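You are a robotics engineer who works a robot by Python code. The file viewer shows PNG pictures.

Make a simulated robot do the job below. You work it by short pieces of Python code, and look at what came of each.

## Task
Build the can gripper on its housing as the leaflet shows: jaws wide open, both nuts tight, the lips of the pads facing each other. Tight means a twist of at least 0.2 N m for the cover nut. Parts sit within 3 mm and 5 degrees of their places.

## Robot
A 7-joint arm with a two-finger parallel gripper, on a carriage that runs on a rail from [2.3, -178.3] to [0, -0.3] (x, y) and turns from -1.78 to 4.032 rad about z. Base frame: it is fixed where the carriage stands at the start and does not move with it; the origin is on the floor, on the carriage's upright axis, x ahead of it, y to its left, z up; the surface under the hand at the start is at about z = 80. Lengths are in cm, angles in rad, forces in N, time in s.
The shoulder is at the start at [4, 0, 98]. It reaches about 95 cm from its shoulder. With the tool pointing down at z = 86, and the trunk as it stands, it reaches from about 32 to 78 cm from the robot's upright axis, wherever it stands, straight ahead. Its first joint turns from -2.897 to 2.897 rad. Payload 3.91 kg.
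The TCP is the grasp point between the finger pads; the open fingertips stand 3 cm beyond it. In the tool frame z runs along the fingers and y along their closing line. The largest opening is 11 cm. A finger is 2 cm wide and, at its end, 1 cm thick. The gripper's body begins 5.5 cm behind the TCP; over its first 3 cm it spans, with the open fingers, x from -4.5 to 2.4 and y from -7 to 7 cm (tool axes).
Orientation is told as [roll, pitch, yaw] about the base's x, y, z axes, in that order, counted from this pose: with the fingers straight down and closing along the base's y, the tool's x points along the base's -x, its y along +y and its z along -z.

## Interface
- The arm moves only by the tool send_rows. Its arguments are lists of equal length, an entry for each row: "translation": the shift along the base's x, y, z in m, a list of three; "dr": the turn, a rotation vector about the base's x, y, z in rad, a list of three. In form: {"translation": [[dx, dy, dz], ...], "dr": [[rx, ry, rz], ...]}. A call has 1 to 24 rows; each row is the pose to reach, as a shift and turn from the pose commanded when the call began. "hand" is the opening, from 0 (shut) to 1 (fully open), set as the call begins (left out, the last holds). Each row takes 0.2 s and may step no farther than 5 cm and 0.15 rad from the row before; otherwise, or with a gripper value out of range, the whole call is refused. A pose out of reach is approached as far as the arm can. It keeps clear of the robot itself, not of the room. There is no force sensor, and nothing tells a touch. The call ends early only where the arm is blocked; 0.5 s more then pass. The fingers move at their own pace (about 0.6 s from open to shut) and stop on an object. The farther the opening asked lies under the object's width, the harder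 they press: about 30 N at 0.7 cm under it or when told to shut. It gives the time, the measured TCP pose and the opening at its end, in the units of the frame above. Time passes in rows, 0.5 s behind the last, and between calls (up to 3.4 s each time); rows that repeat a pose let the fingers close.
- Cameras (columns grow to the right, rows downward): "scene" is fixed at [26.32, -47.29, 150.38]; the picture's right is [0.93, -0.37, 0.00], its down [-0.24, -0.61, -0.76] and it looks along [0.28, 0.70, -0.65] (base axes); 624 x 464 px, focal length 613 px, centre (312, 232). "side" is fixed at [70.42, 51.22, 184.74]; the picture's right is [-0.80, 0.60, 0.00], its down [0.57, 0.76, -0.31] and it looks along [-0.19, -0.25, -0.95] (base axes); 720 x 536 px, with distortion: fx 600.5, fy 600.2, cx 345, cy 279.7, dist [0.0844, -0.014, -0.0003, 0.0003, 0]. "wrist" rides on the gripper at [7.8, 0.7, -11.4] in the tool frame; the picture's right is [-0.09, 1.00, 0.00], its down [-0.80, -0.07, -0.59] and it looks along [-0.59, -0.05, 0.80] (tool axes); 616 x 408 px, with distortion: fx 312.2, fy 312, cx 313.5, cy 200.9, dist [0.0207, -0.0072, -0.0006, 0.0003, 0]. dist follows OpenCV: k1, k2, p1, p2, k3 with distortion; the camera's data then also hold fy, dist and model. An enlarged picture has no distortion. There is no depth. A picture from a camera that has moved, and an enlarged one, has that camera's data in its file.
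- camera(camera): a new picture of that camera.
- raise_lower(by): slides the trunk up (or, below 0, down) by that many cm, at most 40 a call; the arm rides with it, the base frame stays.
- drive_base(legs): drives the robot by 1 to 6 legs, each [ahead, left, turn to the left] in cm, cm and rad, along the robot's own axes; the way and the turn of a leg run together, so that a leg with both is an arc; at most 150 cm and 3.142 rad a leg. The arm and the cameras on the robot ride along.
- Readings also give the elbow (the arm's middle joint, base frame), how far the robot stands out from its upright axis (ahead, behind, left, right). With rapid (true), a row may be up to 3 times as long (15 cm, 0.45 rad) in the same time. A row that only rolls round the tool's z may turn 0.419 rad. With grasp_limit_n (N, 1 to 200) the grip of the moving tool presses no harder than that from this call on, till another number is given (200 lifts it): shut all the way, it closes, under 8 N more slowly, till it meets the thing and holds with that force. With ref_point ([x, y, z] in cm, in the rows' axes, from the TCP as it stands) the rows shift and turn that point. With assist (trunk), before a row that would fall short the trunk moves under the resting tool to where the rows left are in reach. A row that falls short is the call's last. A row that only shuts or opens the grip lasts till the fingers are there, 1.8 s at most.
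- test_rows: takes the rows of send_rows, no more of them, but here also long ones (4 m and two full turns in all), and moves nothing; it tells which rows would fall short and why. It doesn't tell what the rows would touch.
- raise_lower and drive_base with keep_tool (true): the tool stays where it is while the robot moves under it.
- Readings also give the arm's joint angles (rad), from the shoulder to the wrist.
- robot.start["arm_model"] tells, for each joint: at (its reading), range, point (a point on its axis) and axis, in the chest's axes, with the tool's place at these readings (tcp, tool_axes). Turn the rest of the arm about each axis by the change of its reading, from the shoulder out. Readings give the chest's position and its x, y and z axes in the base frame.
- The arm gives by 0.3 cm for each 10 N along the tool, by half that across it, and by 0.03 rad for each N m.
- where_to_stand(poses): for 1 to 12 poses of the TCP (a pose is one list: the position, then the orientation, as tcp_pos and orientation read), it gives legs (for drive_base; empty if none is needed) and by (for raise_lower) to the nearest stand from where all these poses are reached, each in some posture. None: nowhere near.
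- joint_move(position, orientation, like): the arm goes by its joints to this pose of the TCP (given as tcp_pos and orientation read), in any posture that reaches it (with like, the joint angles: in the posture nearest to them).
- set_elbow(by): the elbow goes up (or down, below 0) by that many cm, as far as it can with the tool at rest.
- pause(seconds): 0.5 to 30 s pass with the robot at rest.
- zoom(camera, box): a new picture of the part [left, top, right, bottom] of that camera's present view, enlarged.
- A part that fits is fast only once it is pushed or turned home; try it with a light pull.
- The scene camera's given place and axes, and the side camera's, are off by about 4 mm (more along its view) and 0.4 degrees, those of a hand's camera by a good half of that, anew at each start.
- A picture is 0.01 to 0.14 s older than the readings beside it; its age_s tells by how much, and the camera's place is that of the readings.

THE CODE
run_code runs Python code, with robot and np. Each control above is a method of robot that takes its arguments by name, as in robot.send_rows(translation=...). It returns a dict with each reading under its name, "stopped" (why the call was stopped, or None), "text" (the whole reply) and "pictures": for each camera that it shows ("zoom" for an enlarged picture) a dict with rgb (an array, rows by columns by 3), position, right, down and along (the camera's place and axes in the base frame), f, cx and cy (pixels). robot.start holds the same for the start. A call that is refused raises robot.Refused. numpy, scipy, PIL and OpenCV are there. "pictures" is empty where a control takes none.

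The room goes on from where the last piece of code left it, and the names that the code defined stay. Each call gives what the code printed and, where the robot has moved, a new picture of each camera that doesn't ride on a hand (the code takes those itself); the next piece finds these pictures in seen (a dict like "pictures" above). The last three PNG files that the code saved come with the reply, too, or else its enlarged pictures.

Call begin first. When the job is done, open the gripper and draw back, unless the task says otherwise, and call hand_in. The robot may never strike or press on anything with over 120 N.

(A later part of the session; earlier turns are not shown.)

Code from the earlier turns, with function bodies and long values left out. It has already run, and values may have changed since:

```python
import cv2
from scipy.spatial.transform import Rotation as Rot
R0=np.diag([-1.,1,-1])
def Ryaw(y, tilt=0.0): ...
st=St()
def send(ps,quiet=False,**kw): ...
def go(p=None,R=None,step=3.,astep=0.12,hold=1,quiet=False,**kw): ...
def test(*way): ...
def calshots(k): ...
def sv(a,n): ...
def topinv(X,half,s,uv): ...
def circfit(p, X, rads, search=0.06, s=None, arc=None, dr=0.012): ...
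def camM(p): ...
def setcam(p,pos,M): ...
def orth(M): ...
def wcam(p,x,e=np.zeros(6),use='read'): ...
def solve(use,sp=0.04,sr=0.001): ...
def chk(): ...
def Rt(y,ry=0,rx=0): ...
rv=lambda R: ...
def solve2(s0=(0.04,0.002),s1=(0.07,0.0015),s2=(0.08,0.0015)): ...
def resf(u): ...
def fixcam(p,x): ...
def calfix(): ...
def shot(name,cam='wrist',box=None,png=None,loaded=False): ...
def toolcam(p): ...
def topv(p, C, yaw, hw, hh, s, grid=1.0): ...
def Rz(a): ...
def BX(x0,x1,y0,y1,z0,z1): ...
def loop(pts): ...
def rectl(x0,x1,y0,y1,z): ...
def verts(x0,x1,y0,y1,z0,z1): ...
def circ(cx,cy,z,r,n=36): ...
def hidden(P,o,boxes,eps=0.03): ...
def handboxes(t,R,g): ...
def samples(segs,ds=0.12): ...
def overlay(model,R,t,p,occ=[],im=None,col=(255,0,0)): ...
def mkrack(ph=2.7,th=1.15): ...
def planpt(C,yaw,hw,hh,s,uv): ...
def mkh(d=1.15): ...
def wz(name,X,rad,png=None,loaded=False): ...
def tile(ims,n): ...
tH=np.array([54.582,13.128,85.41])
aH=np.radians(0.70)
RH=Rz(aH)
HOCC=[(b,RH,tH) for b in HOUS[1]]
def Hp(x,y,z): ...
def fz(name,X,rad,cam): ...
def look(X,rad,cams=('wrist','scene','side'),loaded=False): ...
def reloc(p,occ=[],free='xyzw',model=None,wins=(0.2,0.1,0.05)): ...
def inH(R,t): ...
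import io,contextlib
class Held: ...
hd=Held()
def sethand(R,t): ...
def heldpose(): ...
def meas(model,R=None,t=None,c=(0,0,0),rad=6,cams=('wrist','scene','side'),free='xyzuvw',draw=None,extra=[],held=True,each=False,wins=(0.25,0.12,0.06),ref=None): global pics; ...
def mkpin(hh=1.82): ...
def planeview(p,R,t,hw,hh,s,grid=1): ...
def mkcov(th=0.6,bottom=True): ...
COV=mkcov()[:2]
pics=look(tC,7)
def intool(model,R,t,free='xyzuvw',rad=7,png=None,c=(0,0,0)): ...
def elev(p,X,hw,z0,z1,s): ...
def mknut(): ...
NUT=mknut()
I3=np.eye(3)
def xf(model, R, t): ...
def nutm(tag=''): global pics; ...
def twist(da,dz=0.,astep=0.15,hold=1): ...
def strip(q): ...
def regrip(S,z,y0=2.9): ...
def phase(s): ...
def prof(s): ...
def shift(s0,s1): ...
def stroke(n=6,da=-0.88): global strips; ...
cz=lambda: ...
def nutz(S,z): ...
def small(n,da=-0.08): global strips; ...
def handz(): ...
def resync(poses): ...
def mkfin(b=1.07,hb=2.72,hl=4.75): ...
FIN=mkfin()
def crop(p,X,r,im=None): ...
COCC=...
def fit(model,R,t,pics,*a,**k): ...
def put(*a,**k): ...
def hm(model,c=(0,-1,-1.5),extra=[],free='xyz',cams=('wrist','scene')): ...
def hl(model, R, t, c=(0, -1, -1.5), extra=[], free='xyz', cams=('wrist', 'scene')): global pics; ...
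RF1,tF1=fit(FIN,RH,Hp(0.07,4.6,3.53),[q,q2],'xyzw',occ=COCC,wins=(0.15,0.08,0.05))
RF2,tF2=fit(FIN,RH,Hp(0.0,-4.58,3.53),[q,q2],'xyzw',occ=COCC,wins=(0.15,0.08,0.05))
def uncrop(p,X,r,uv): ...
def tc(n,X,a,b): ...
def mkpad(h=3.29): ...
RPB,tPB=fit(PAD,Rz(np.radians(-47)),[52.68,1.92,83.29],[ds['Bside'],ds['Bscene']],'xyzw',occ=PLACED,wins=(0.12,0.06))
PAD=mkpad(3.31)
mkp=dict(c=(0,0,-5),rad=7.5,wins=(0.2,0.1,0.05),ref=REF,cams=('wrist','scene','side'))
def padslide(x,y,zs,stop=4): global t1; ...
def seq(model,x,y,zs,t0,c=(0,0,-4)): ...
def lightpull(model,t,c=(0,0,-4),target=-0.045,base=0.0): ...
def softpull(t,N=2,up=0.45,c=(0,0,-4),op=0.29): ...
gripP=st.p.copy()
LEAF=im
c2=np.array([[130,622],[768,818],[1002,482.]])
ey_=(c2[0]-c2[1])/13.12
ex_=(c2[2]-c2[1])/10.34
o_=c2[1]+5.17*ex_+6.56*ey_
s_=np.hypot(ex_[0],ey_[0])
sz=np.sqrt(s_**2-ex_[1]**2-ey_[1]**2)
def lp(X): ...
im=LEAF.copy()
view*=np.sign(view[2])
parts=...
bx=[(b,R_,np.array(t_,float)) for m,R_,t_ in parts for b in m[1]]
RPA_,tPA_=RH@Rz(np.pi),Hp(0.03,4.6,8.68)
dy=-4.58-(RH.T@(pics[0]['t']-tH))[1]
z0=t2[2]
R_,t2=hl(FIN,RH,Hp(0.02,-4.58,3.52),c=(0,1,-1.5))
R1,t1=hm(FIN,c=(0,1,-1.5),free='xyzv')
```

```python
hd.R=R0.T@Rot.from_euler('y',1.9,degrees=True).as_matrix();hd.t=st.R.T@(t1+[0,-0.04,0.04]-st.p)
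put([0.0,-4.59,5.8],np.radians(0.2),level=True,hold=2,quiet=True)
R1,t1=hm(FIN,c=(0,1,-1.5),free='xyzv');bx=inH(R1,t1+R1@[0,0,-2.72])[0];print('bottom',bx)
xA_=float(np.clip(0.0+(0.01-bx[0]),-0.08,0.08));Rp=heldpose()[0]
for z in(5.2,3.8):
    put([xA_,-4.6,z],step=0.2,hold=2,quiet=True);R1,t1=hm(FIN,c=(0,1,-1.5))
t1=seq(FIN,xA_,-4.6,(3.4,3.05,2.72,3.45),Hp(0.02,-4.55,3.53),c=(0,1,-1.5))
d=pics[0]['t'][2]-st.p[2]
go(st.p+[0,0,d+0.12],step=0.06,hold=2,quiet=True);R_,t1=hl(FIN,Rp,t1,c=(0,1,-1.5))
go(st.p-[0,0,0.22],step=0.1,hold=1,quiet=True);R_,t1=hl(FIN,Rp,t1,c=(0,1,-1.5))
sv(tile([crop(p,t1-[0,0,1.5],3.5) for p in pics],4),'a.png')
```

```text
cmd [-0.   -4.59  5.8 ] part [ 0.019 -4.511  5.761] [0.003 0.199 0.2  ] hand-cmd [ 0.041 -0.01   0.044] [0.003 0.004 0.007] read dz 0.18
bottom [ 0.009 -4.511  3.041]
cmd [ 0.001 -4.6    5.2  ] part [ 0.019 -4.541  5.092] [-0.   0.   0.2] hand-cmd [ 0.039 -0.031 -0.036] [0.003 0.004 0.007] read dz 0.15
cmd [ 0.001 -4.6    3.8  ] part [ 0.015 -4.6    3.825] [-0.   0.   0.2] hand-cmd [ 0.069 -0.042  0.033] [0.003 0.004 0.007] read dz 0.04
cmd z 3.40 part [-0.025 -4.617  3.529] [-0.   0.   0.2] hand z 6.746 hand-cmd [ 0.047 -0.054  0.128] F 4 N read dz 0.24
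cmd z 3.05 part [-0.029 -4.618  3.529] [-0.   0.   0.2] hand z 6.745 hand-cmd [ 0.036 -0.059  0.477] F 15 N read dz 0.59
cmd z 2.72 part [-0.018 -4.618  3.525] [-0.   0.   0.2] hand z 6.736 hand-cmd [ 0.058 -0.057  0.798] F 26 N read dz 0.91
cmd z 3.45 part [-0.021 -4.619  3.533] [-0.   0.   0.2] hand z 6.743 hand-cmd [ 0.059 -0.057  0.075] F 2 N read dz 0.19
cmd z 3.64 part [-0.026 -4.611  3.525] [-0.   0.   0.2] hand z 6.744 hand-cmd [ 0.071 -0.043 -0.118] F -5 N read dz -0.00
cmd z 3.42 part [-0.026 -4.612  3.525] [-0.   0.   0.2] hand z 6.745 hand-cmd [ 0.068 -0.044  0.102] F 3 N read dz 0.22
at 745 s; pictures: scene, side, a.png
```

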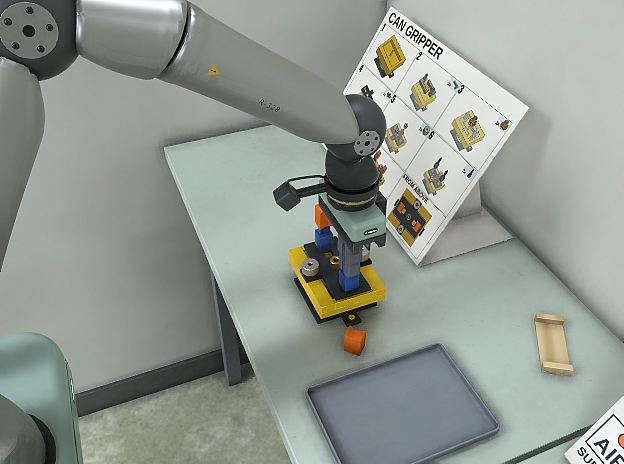

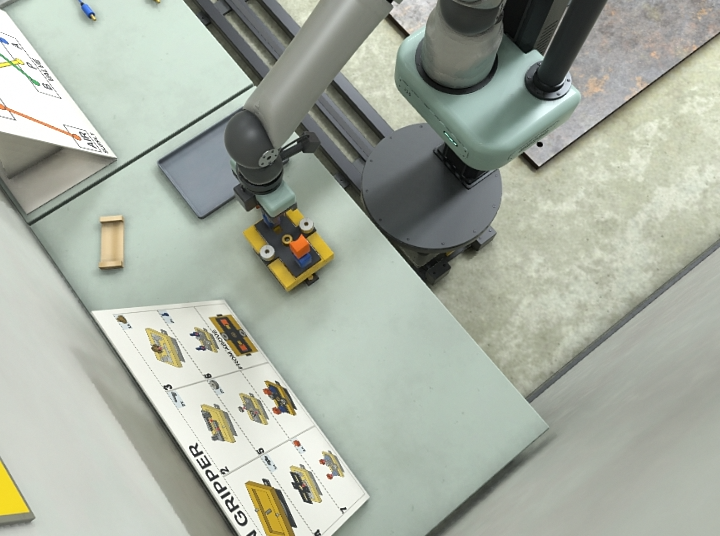

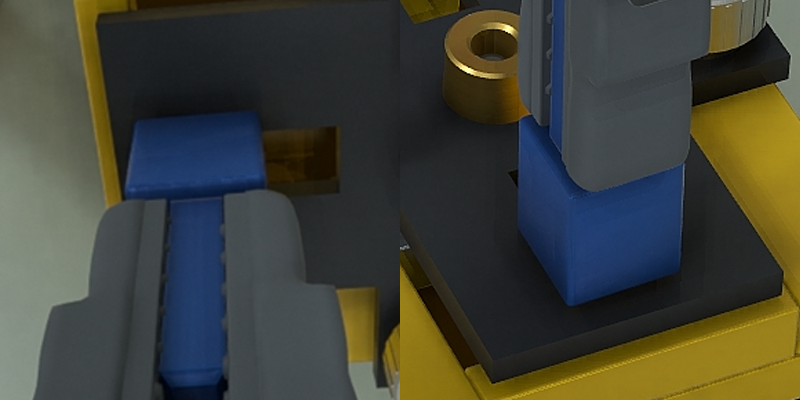

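```python
go(hand=0.18,hold=4)
go(st.p+[0,0,7],step=1.5,hold=0)
RF2,tF2=RH.copy(),Hp(0.0,-4.63,3.54)
PLACED=COCC+[(b,R_,t_) for b in FIN[1] for R_,t_ in((RF1,tF1),(RF2,tF2))]+[(b,RPA_,tPA_) for b in PAD[1]]
aP=Rot.from_matrix(RPB).as_euler('xyz')[2];RgD=Ryaw(aP+np.pi/2,np.radians(15))
mid=tPB+RPB@[0,0.1,-1.2];gD=mid-1.75*RgD[:,2];print(gD,gD+3*RgD[:,2])
go([50,0,100],RgD,hand=0.33,hold=0)
test((gD-8*RgD[:,2],RgD),(gD,RgD))
go(gD-9*RgD[:,2],step=2,hold=0);go(gD-5*RgD[:,2],step=1.5,hold=2)
p=wz('g',tPB-[0,0,1],5);R1,t1=fit(PAD,RPB,tPB,[p],'xyw',wins=(0.2,0.1,0.05));d=p['Rt'].T@(t1+RPB@[0,0.1,-1.2]-p['t']);print('in tool',d)
sv(overlay(PAD,R1,t1,p),'a.png')
```

```text
t746.0 pos [54.51  8.46 92.15] ori [-0.002 -0.035  0.017] gap 2.02 | err [ 0.013 -0.103  0.097] [-0.002 -0.002  0.001] | None
t747.4 pos [54.47  8.56 99.18] ori [-0.002 -0.035  0.017] gap 2.02 | err [-0.027 -0.003  0.127] [-0.002 -0.002  0.001] | None
[52.426  1.676 83.816] [52.995  2.204 80.918]
t749.3 pos [ 50.07  -0.13 100.12] ori [-0.002 -0.262  0.745] gap 3.62 | err [ 0.07 -0.13  0.12] [-0.001 -0.001 -0.005] | None
every row is in reach
t750.6 pos [50.79  0.05 92.5 ] ori [ 0.002 -0.262  0.743] gap 3.62 | err [ 0.069 -0.039 -0.01 ] [ 0.002  0.001 -0.006] | None
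t751.7 pos [51.43  0.76 88.78] ori [ 0.002 -0.262  0.743] gap 3.62 | err [-0.049 -0.034  0.134] [ 0.002  0.001 -0.006] | None
fit t [52.715  1.956 83.326] rpy [  0.      0.    -46.862] n 162 med 0.012 sd [0.013 0.012 0.012]
in tool [-0.034  0.015  6.789]
at 752 s; pictures: scene, side, a.png
```

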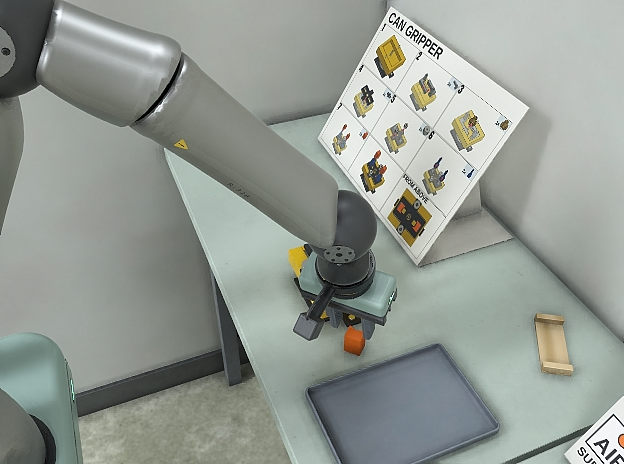

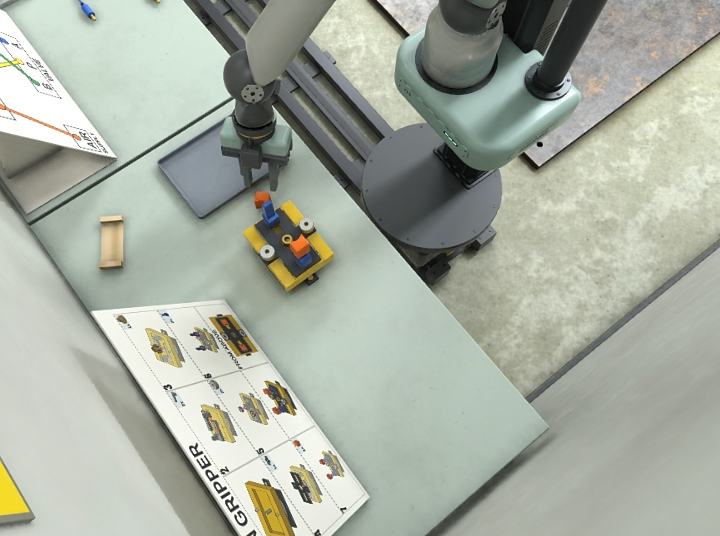

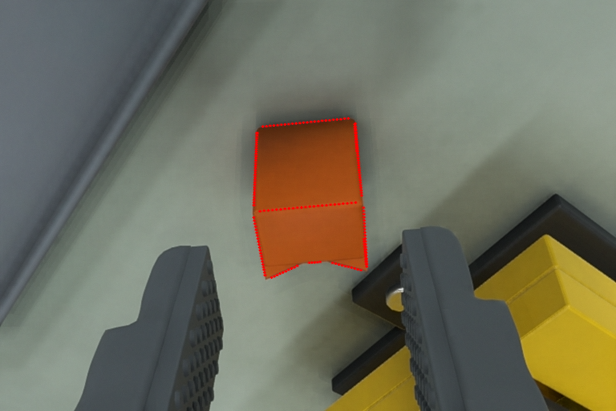

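```python
go(gD+st.R@[-0.03,0.015,0],step=1,hold=2)
go(hand=0,hold=5)
hd.R,hd.t=intool(PAD,RPB,t1,free='xyw',rad=3.5,c=(0,0,-1));hd.R=st.R.T@RPB
go(st.p+[0,0,1.0],step=0.5,hold=0)
go(st.p-9*RgD[:,2],step=1.5,hold=0)
go(st.p+[0,0,8],step=2,hold=0)
put([0.0,-4.63,14.5],0,step=2,hold=0)
put([0.0,-4.63,12.1],0,step=1,hold=2)
mkp['cams']=('wrist','scene','side')
R1,t1=meas(PAD,each=True,held=False,**mkp);print('bottom',inH(R1,t1+R1@[0,0,-3.3])[0])
R2,t2=fit(FIN,RF2,tF2,pics,'xyuv',occ=COCC+[(b,R1,t1) for b in PAD[1]]+[(b,RPA_,tPA_) for b in PAD[1]],wins=(0.12,0.06));print('blade top',inH(R2,t2+R2@[0,0,4.75]))
sv(tile([overlay(FIN,R2,t2,p,[(b,R1,t1) for b in PAD[1]],overlay(PAD,R1,t1,p),(0,255,0)) for p in pics[:2]],2),'a.png')
```

```text
t753.4 pos [52.51  1.72 83.96] ori [ 0.002 -0.262  0.743] gap 3.62 | err [0.073 0.014 0.136] [ 0.002  0.001 -0.006] | None
t755.0 pos [52.46  1.73 83.96] ori [ 0.002 -0.262  0.743] gap 2.48 | err [0.023 0.024 0.136] [ 0.002  0.001 -0.006] | None
fit t [52.649  1.961 83.326] rpy [  0.      0.    -47.279] n 89 med 0.008 sd [0.016 0.018 0.019]
  in tool [-0.18   0.023  0.593] [164.981   0.007 -90.097]
t755.8 pos [52.56  1.64 84.85] ori [-0.002 -0.263  0.745] gap 2.48 | err [ 0.123 -0.066  0.026] [-0.001 -0.002 -0.005] | None
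t757.4 pos [50.8   0.13 93.58] ori [ 0.    -0.262  0.744] gap 2.48 | err [0.068 0.01  0.063] [ 0.    -0.    -0.005] | None
t758.6 pos [ 50.76   0.04 101.51] ori [ 0.    -0.262  0.744] gap 2.48 | err [ 0.028 -0.08  -0.007] [ 0.    -0.    -0.005] | None
t760.4 pos [ 54.68   8.07 100.51] ori [-0.002 -0.265  1.584] gap 2.48 | err [ 0.015 -0.101  0.074] [ 0.003 -0.002  0.   ] | None
t761.5 pos [54.73  8.06 98.11] ori [ 0.001 -0.263  1.578] gap 2.48 | err [ 0.065 -0.111  0.074] [ 0.001  0.001 -0.005] | None
hand-cmd [ 0.017 -0.023 -0.024] [0.001 0.001 0.001]
fit t [54.655  8.434 97.541] rpy [-0.213  0.26   0.891] n 252 med 0.005 sd [0.018 0.014 0.011 0.006 0.008 0.007]
in housing [ 0.015 -4.694 12.131] [-0.213  0.26   0.191]
fit t [54.666  8.434 97.541] rpy [-0.213  0.26   0.471] n 90 med 0.011 sd [0.026 0.017 0.03 ]
fit t [54.658  8.438 97.541] rpy [-0.213  0.26  -0.077] n 80 med 0.006 sd [0.019 0.019 0.016]
fit t [54.635  8.432 97.541] rpy [-0.213  0.26   0.552] n 73 med 0.004 sd [0.029 0.011 0.017]
bottom [ 0.    -4.707  8.831]
fit t [54.641  8.496 88.95 ] rpy [-0.061  0.189  0.7  ] n 781 med 0.015 sd [0.005 0.008 0.003 0.002]
blade top (array([ 0.018, -4.627,  8.29 ]), array([-0.061,  0.189, -0.   ]))
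at 762 s; pictures: scene, side, a.png
```

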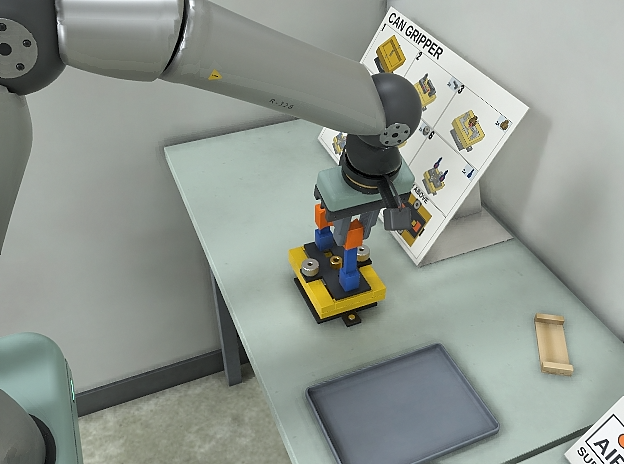

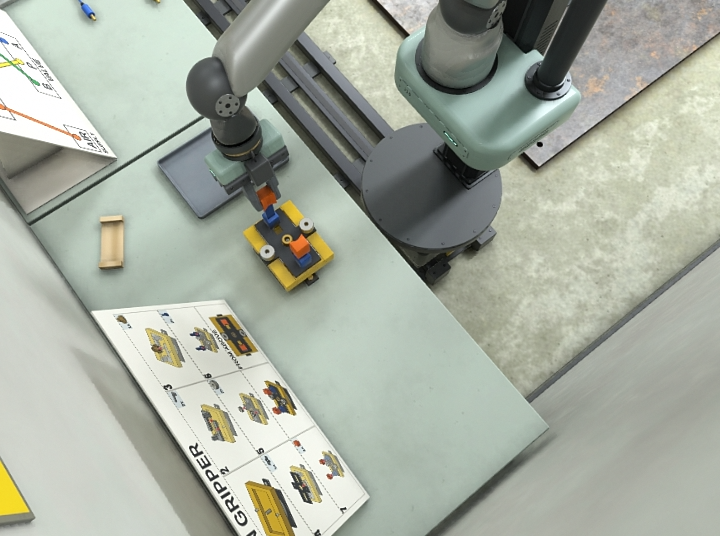

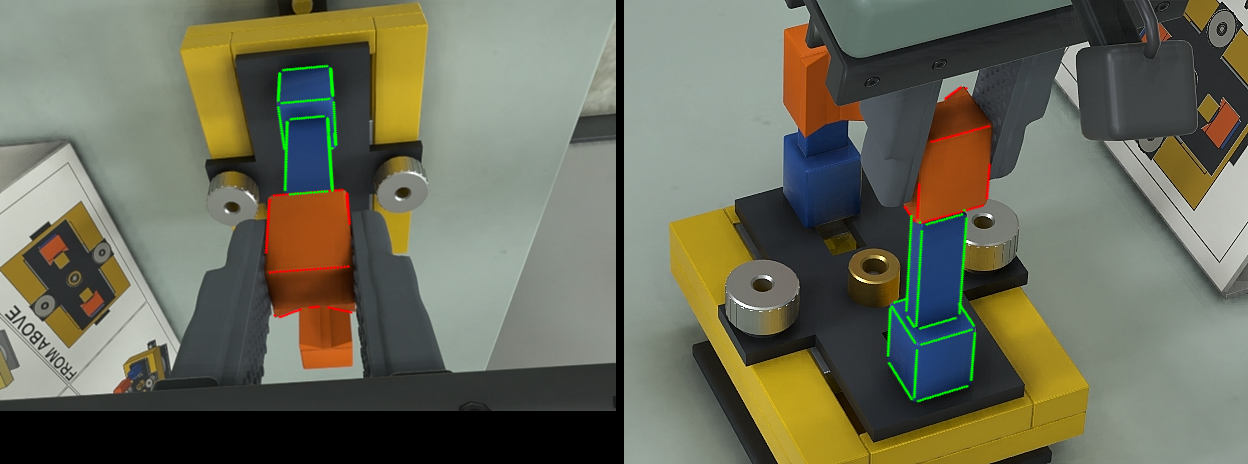

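```python
Rp=heldpose()[0];sethand(Rp,t1)
xB_,yB_=0.02,-4.62
zc=padslide(xB_,yB_,(11.8,11.2,10.0,9.0),stop=5)
t1=seq(PAD,xB_,yB_,(8.6,8.35,8.05,8.6),Hp(0.02,-4.63,8.68))
sv(tile([p['rgb'] for p in pics],2),'a.png')
```

```text
cmd z 11.80 part [ 0.05  -4.608 11.853] [0. 0. 0.] hand z 12.332 hand-cmd [ 0.048 -0.008  0.036] F 1 N read dz 0.16
cmd z 11.20 part [-0.015 -4.586 11.168] [0. 0. 0.] hand z 11.653 hand-cmd [-0.015  0.006 -0.043] F -2 N read dz -0.04
cmd z 10.00 part [ 0.005 -4.603 10.038] [0. 0. 0.] hand z 10.507 hand-cmd [ 0.005 -0.     0.011] F -0 N read dz -0.04
cmd z 9.00 part [-0.013 -4.601  9.054] [0. 0. 0.] hand z 9.525 hand-cmd [-0.015  0.007  0.03 ] F 0 N read dz 0.13
cmd z 8.60 part [ 0.007 -4.586  8.602] [0. 0. 0.] hand z 9.093 hand-cmd [ 0.006 -0.003 -0.002] F -1 N read dz -0.03
cmd z 8.35 part [ 0.002 -4.599  8.609] [0. 0. 0.] hand z 9.088 hand-cmd [-0.002 -0.006  0.243] F 7 N read dz 0.22
cmd z 8.05 part [ 0.012 -4.605  8.606] [0. 0. 0.] hand z 9.085 hand-cmd [ 0.003 -0.016  0.54 ] F 17 N read dz 0.51
cmd z 8.60 part [-0.001 -4.61   8.625] [0. 0. 0.] hand z 9.095 hand-cmd [-0.003 -0.009 -0.   ] F -1 N read dz -0.03
at 772 s; pictures: scene, side, a.png
```

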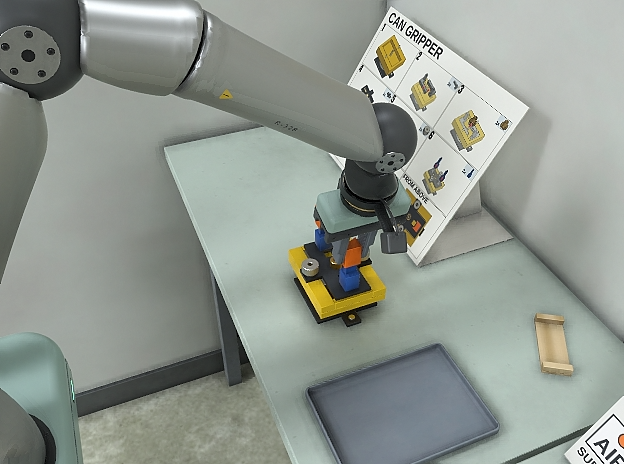

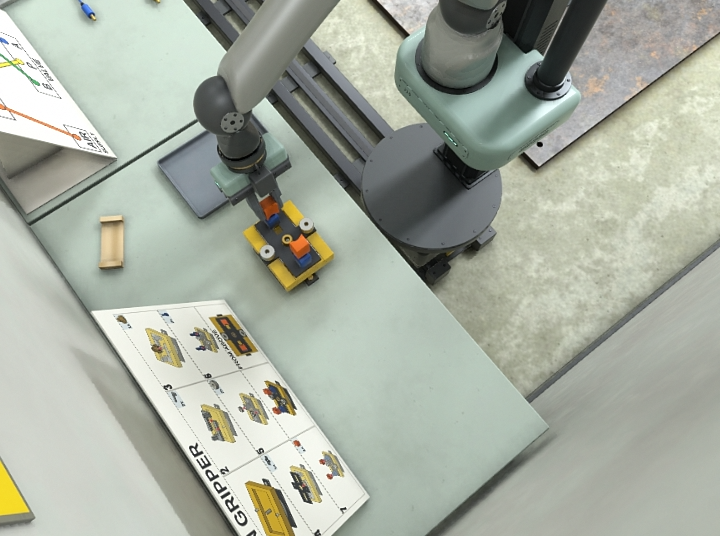

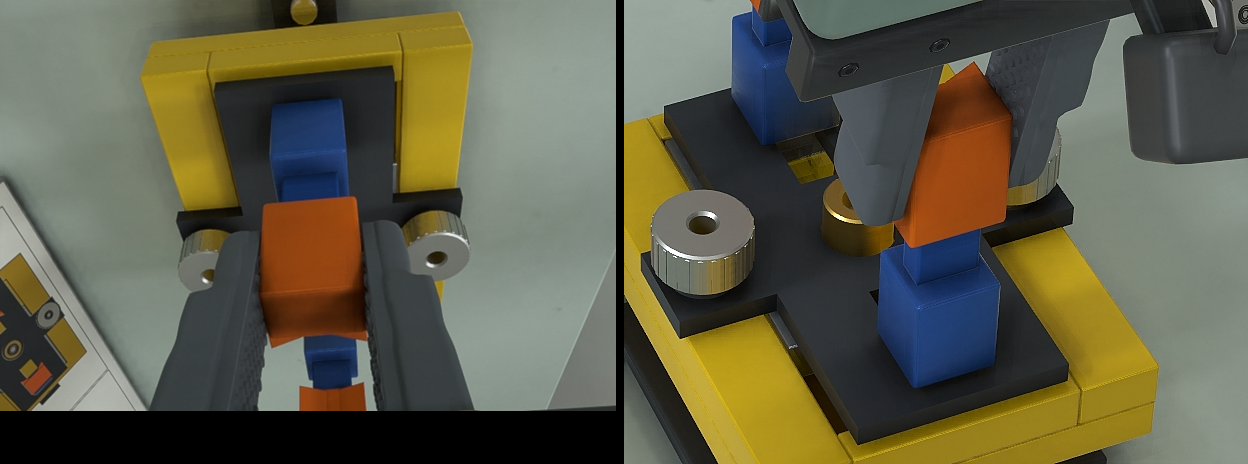

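```python
def finepull(x,y,z0,t,n=6):
    out=[]
    for i in range(1,n+1):
        put([x,y,z0+0.025*i],hold=1,quiet=True)
        with contextlib.redirect_stdout(io.StringIO()): R_,t=hl(PAD,heldpose()[0],t,c=(0,0,-4))
        out.append((z0+0.025*i,pics[0]['t'][2]-tH[2],t[2]-tH[2],pics[0]['t'][2]-st.p[2]))
    print(np.array(out).T);return t
t1=finepull(xB_,yB_,8.6,t1)
sv(tile([crop(p,t1-[0,0,3],4) for p in pics],2),'a.png')
```

```text
[[ 8.625  8.65   8.675  8.7    8.725  8.75 ]
 [ 9.093  9.202  9.204  9.199  9.196  9.302]
 [ 8.623  8.753  8.75   8.743  8.741  8.84 ]
 [-0.028  0.056  0.033  0.003 -0.024  0.057]]
at 775 s; pictures: scene, side, a.png
```

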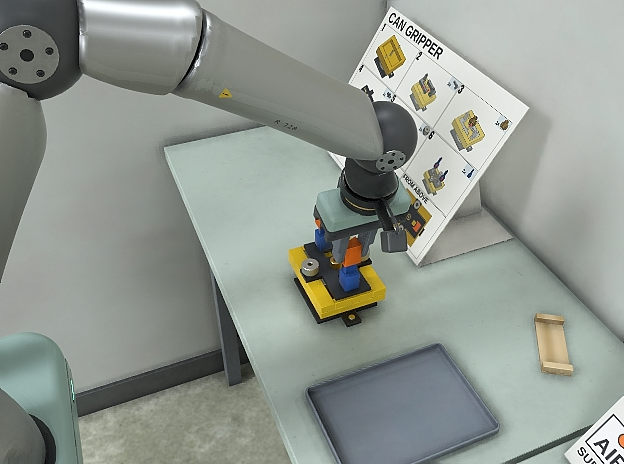

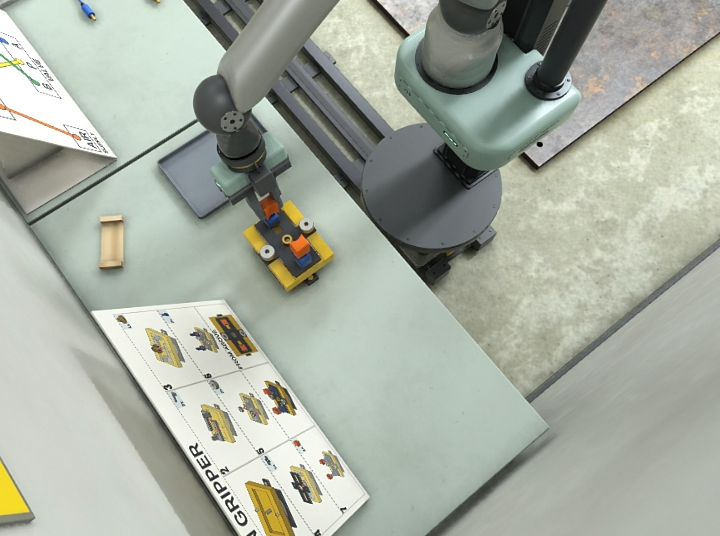

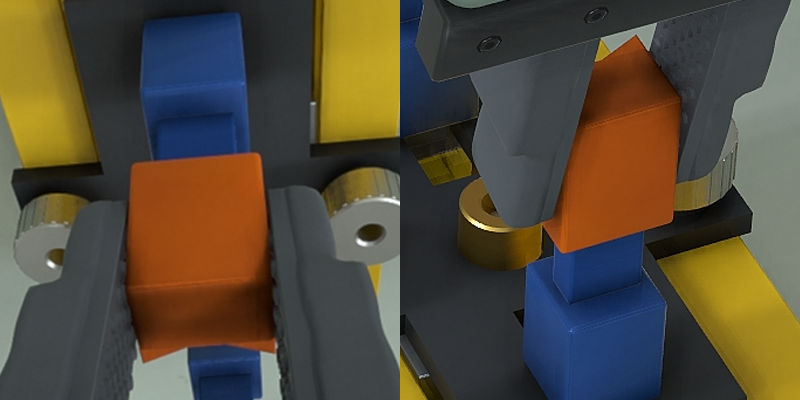

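```python
print(st.p, xB_, yB_)
R,t=heldpose()
print(inH(R,t))
```

```text
[54.669  8.245 94.655] 0.02 -4.62
(array([ 0.02, -4.62,  8.75]), array([0., 0., 0.]))
at 775 s; pictures: none, as the robot has not moved
```

```python
put([xB_,yB_,12.3],step=0.3)
z=padslide(xB_,yB_,(11.2,9.0),stop=5)
print(z)
```

```text
t777.7 pos [54.66  8.11 98.4 ] ori [-0.001 -0.263  1.578] gap 2.48 | err [-0.009 -0.135  0.195] [ 0.001 -0.001 -0.005] | None
cmd z 11.20 part [ 0.018 -4.58  11.229] [0. 0. 0.] hand z 11.709 hand-cmd [0.016 0.021 0.013] F -0 N read dz 0.01
cmd z 9.00 part [-0.042 -4.618  9.002] [0. 0. 0.] hand z 9.453 hand-cmd [-0.037 -0.03  -0.042] F -2 N read dz 0.03
None
at 782 s; pictures: scene, side, 2266_zoom.png, 2269_zoom.png, 2270_zoom.png
```

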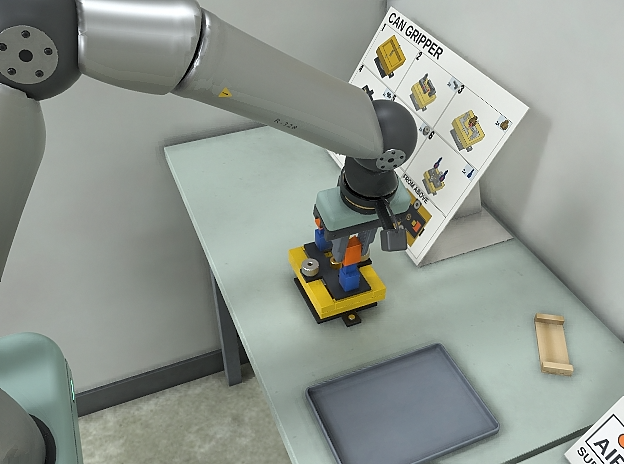

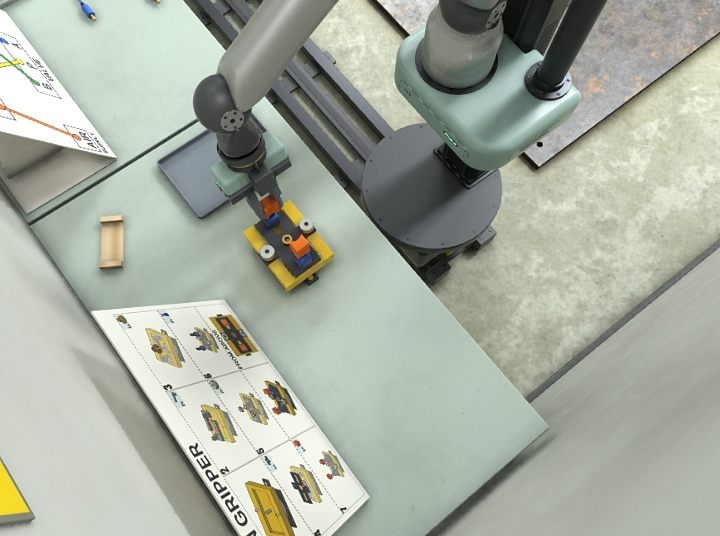

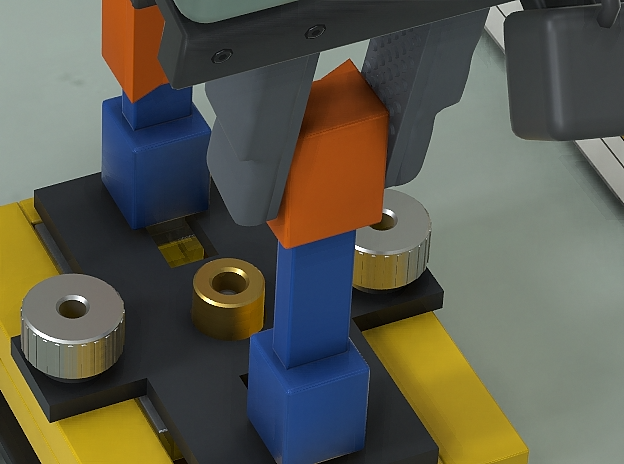

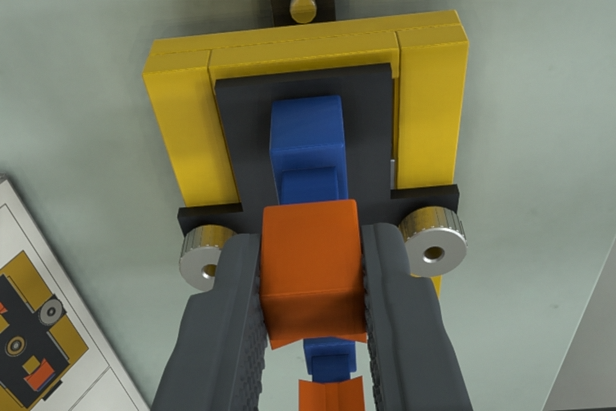

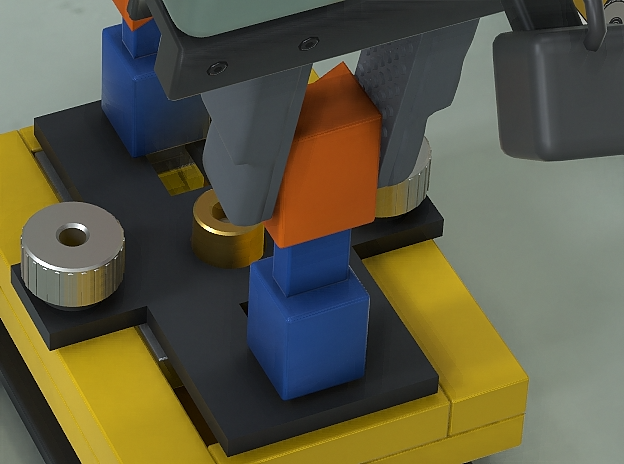

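```python
t=seq(PAD,xB_,yB_,(8.5,7.95,8.5),Hp(0.02,-4.63,8.65))
```

```text
cmd z 8.50 part [-0.024 -4.592  8.639] [0. 0. 0.] hand z 9.099 hand-cmd [-0.026  0.026  0.104] F 3 N read dz 0.23
cmd z 7.95 part [-0.012 -4.602  8.625] [0. 0. 0.] hand z 9.084 hand-cmd [-0.028  0.002  0.638] F 21 N read dz 0.77
cmd z 8.50 part [-0.01  -4.601  8.628] [0. 0. 0.] hand z 9.096 hand-cmd [-0.016  0.006  0.101] F 3 N read dz 0.23
at 787 s; pictures: scene, side, 2279_zoom.png, 2282_zoom.png, 2283_zoom.png
```

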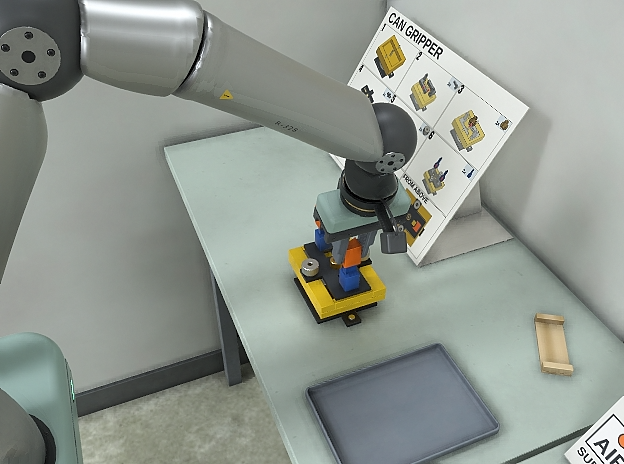

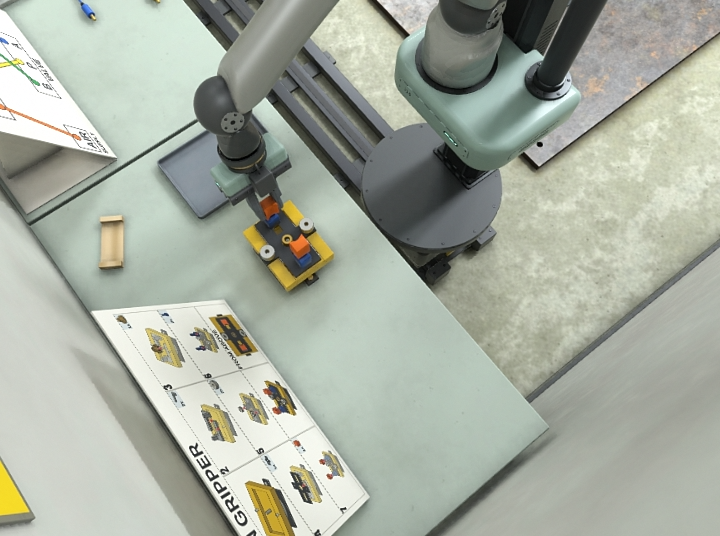

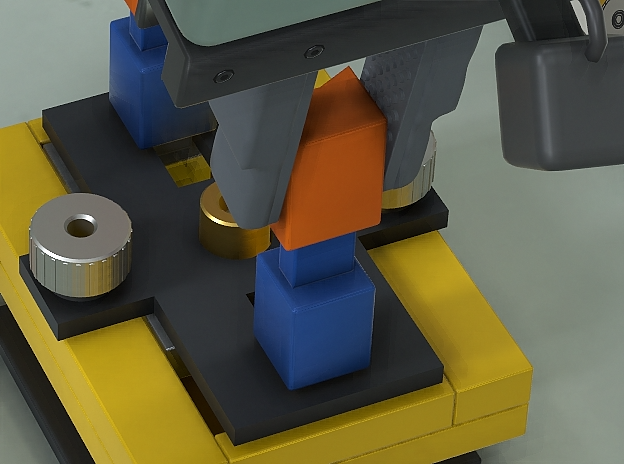

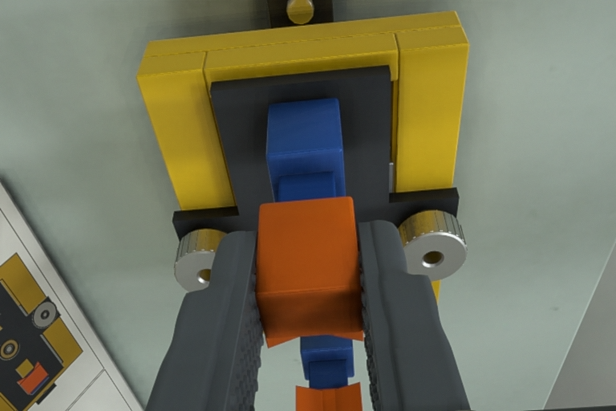

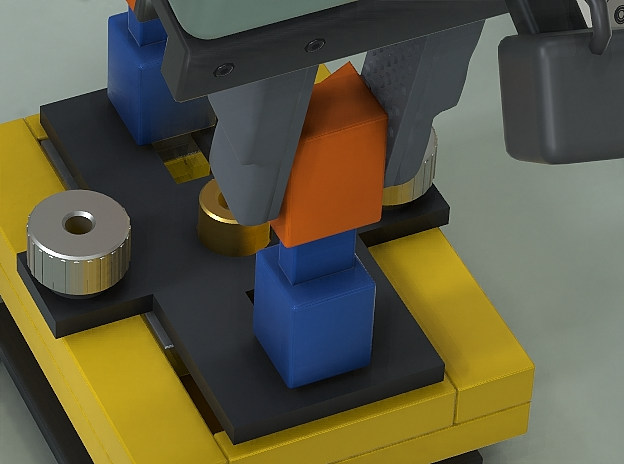

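```python
put([xB_,yB_,8.6],step=0.1,hold=1,quiet=True)
gripB_now=(st.p.copy(),st.R.copy(),hd.R.copy(),hd.t.copy())
go(hold=5,hand=0.29)
go(st.p+np.array([0,0,8.]),step=0.8)
print('gripP',gripP, 'type',type(gripP))
print(gripB_now)
print(Ryaw(aH+np.pi/2))
```

```text
t789.1 pos [54.69  8.14 94.65] ori [ 0.    -0.264  1.579] gap 3.16 | err [ 0.021 -0.105  0.145] [ 0.002  0.    -0.004] | None
t791.5 pos [ 54.73   8.23 102.55] ori [ 0.    -0.264  1.579] gap 3.16 | err [ 0.061 -0.015  0.045] [ 0.002  0.    -0.004] | None
gripP [54.573 17.71  94.281] type <class 'numpy.ndarray'>
(array([54.669,  8.245, 94.505]), array([[ 0.012, -1.   , -0.003],
       [-0.966, -0.012,  0.259],
       [-0.259,  0.   , -0.966]]), array([[-0.   , -0.966, -0.259],
       [-1.   ,  0.   ,  0.   ],
       [ 0.   ,  0.259, -0.966]]), array([-0.126,  0.008,  0.547]))
[[ 0.012 -1.     0.   ]
 [-1.    -0.012  0.   ]
 [ 0.     0.    -1.   ]]
at 792 s; pictures: scene, side
```

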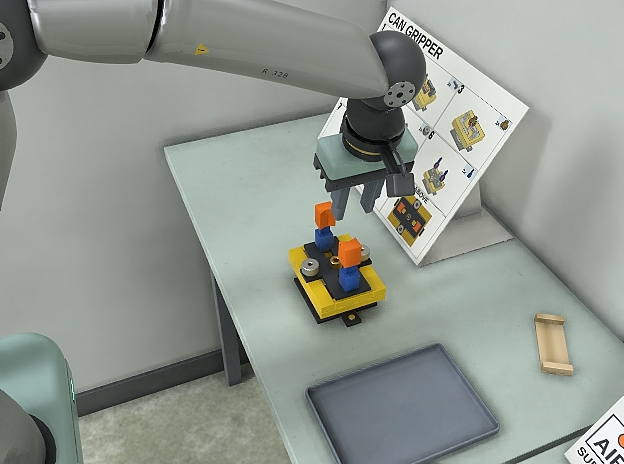

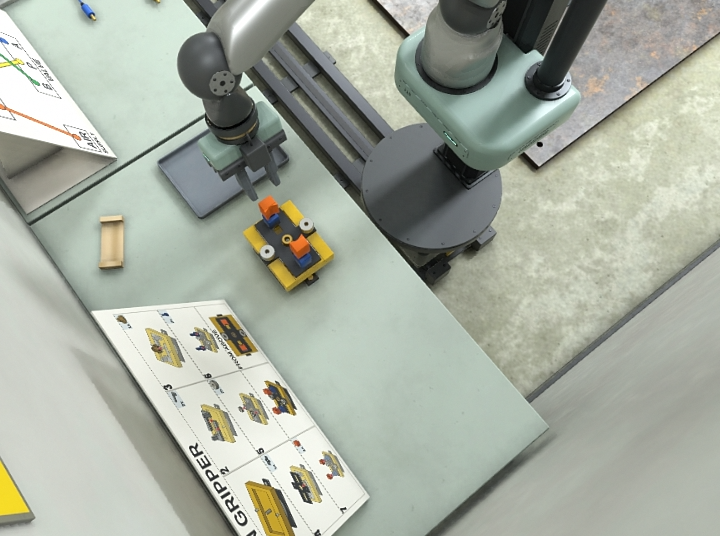

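```python
go(np.r_[gripP[:2],102.5],Ryaw(aH+np.pi/2),step=1.5)
go(np.r_[gripP[:2],98.6],step=1.0,hold=2)
from scipy.spatial.transform import Rotation as Rot_
RA0=Rot_.from_euler('z',aH+np.pi).as_matrix()
RA,tA=meas(PAD,RA0,Hp(0.03,4.61,8.68),c=(0,0,-2),held=False,free='xyzw')
print(tA,gripP-tA)
```

```text
t793.3 pos [ 54.58  17.67 102.56] ori [ 0.001 -0.002  1.577] gap 3.16 | err [ 0.007 -0.04   0.06 ] [ 0.002  0.001 -0.006] | None
t794.5 pos [54.52 17.61 98.68] ori [-0.002 -0.002  1.576] gap 3.16 | err [-0.053 -0.1    0.08 ] [ 0.002 -0.002 -0.007] | None
hand-cmd [-0.042 -0.067  0.001] [ 0.002 -0.001 -0.004]
fit t [54.567 17.714 93.997] rpy [  0.     0.   179.95] n 316 med 0.012 sd [0.009 0.011 0.022 0.008]
in housing [0.041 4.586 8.587] [  0.     0.   179.25]
[54.567 17.714 93.997] [ 0.006 -0.004  0.284]
at 795 s; pictures: scene, side, 2292_zoom.png, 2293_zoom.png, 2294_zoom.png
```

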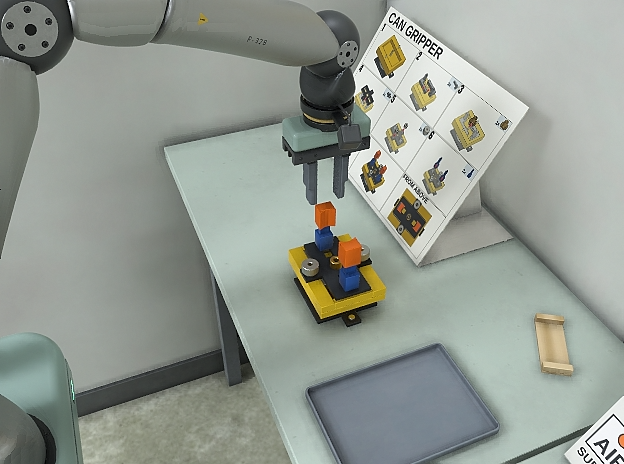

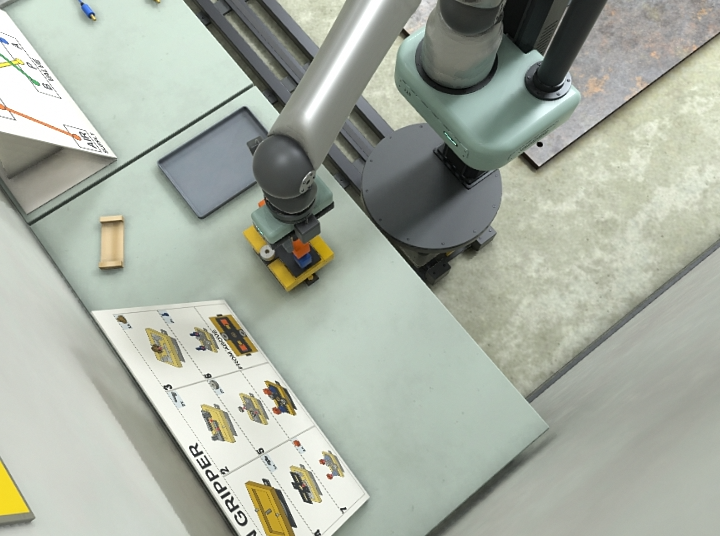

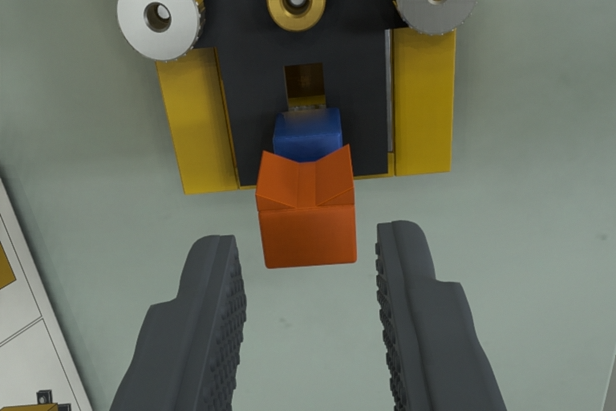

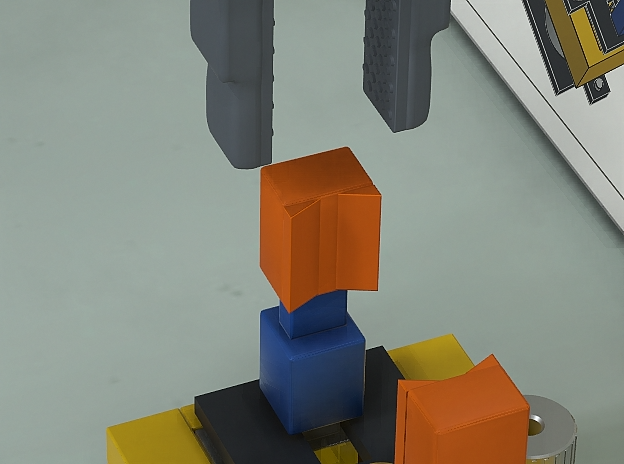

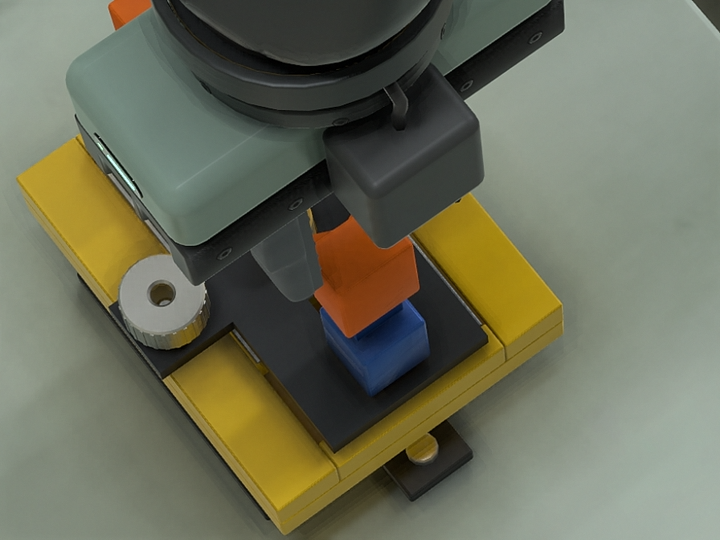

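```python
go(gripP+np.array([0.03,0.05,0]),step=0.6,hold=2)
RA,tA=meas(PAD,RA,tA,c=(0,0,-3),held=False,free='xyz',cams=('wrist','scene'))
```

```text
t796.6 pos [54.56 17.76 94.34] ori [-0.002 -0.004  1.576] gap 3.16 | err [-0.043  0.     0.059] [ 0.004 -0.002 -0.007] | None
hand-cmd [-0.053 -0.054 -0.004] [ 0.003 -0.002 -0.003]
fit t [54.546 17.676 94.058] rpy [  0.     0.   179.95] n 242 med 0.015 sd [0.008 0.028 0.034]
in housing [0.02  4.548 8.648] [  0.     0.   179.25]
at 797 s; pictures: scene, side, 2298_zoom.png, 2299_zoom.png
```

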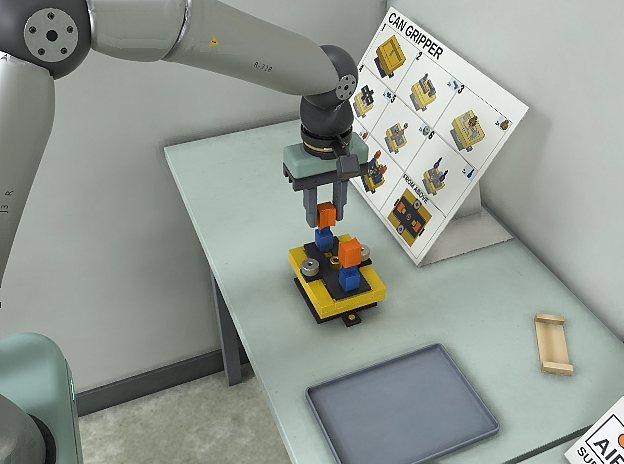

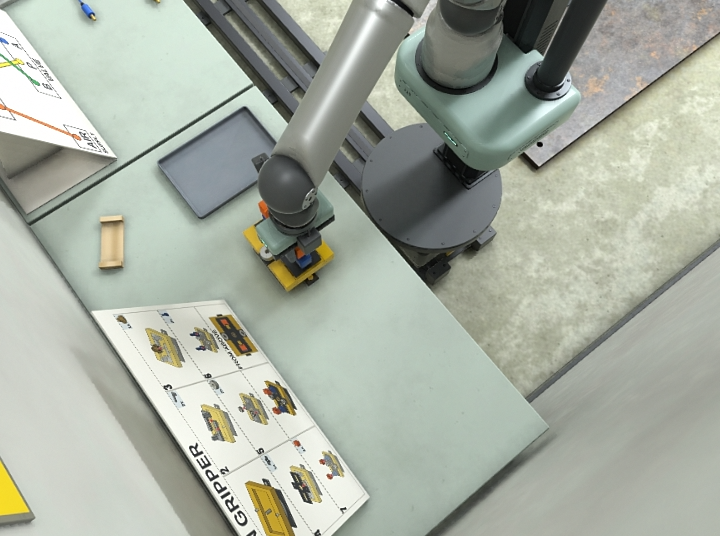

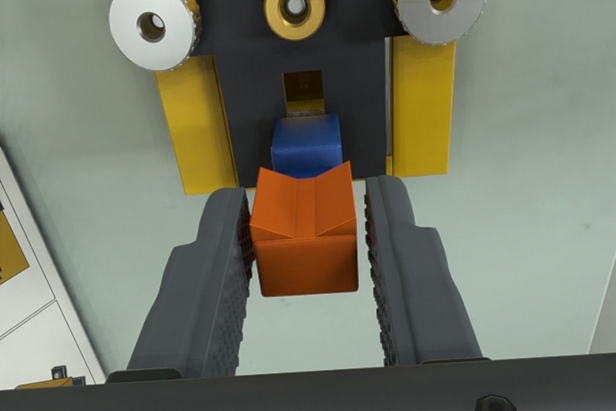

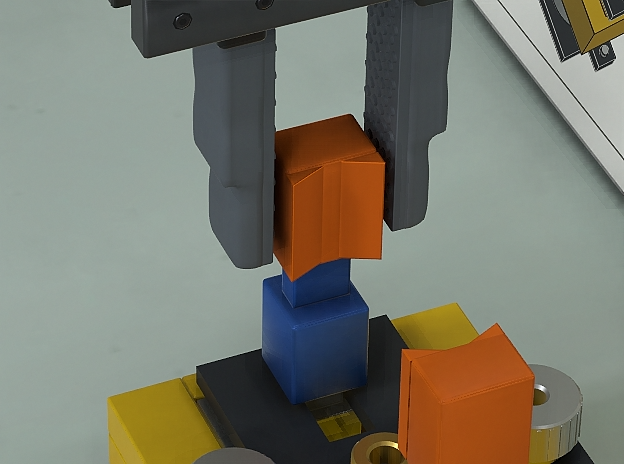

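```python
go(hold=6,hand=0.0,grasp_limit_n=200)
RA,tA=meas(PAD,RA,tA,c=(0,0,-3),held=False,free='xyz',cams=('wrist','scene'))
# part pose tied to the commanded hand pose
sethand(RA0,Hp(0.085,4.65,8.65))
print(hd.t, inH(*heldpose()))
xA_,yA_=0.085,4.65
put([xA_,yA_,8.95],step=0.1,hold=2)
R_,t_=hl(PAD,RA0,Hp(0.03,4.6,8.9),c=(0,0,-4))
Rf,tf=fit(FIN,RA0,Hp(0.03,4.61,3.55),pics,'xyz',occ=HOCC,wins=(0.25,0.12,0.05));print('finger',inH(Rf,tf))
```

```text
t798.4 pos [54.57 17.75 94.34] ori [-0.002 -0.002  1.576] gap 2.46 | err [-0.033 -0.01   0.059] [ 0.002 -0.002 -0.007] | None
hand-cmd [-0.04  -0.057 -0.014] [ 0.002 -0.002 -0.004]
fit t [54.558 17.658 94.108] rpy [  0.     0.   179.95] n 227 med 0.009 sd [0.009 0.024 0.03 ]
in housing [0.031 4.53  8.698] [  0.     0.   179.25]
[-0.019 -0.007  0.221] (array([0.085, 4.65 , 8.65 ]), array([  0.,   0., 180.]))
t799.5 pos [54.57 17.68 94.6 ] ori [-0.002 -0.004  1.576] gap 2.46 | err [-0.033 -0.08   0.019] [ 0.004 -0.002 -0.007] | None
cmd z 8.95 part [0.014 4.542 8.961] [  0.   0. 180.] hand z 9.115 hand-cmd [-0.046 -0.041 -0.056] F -3 N read dz 0.02
fit t [54.538 17.727 89.   ] rpy [   0.     0.  -179.3] n 359 med 0.014 sd [0.013 0.026 0.038]
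finger (array([0.012, 4.599, 3.59 ]), array([  0.,   0., 180.]))
at 800 s; pictures: scene, side, 2304_zoom.png, 2307_zoom.png, 2308_zoom.png
```

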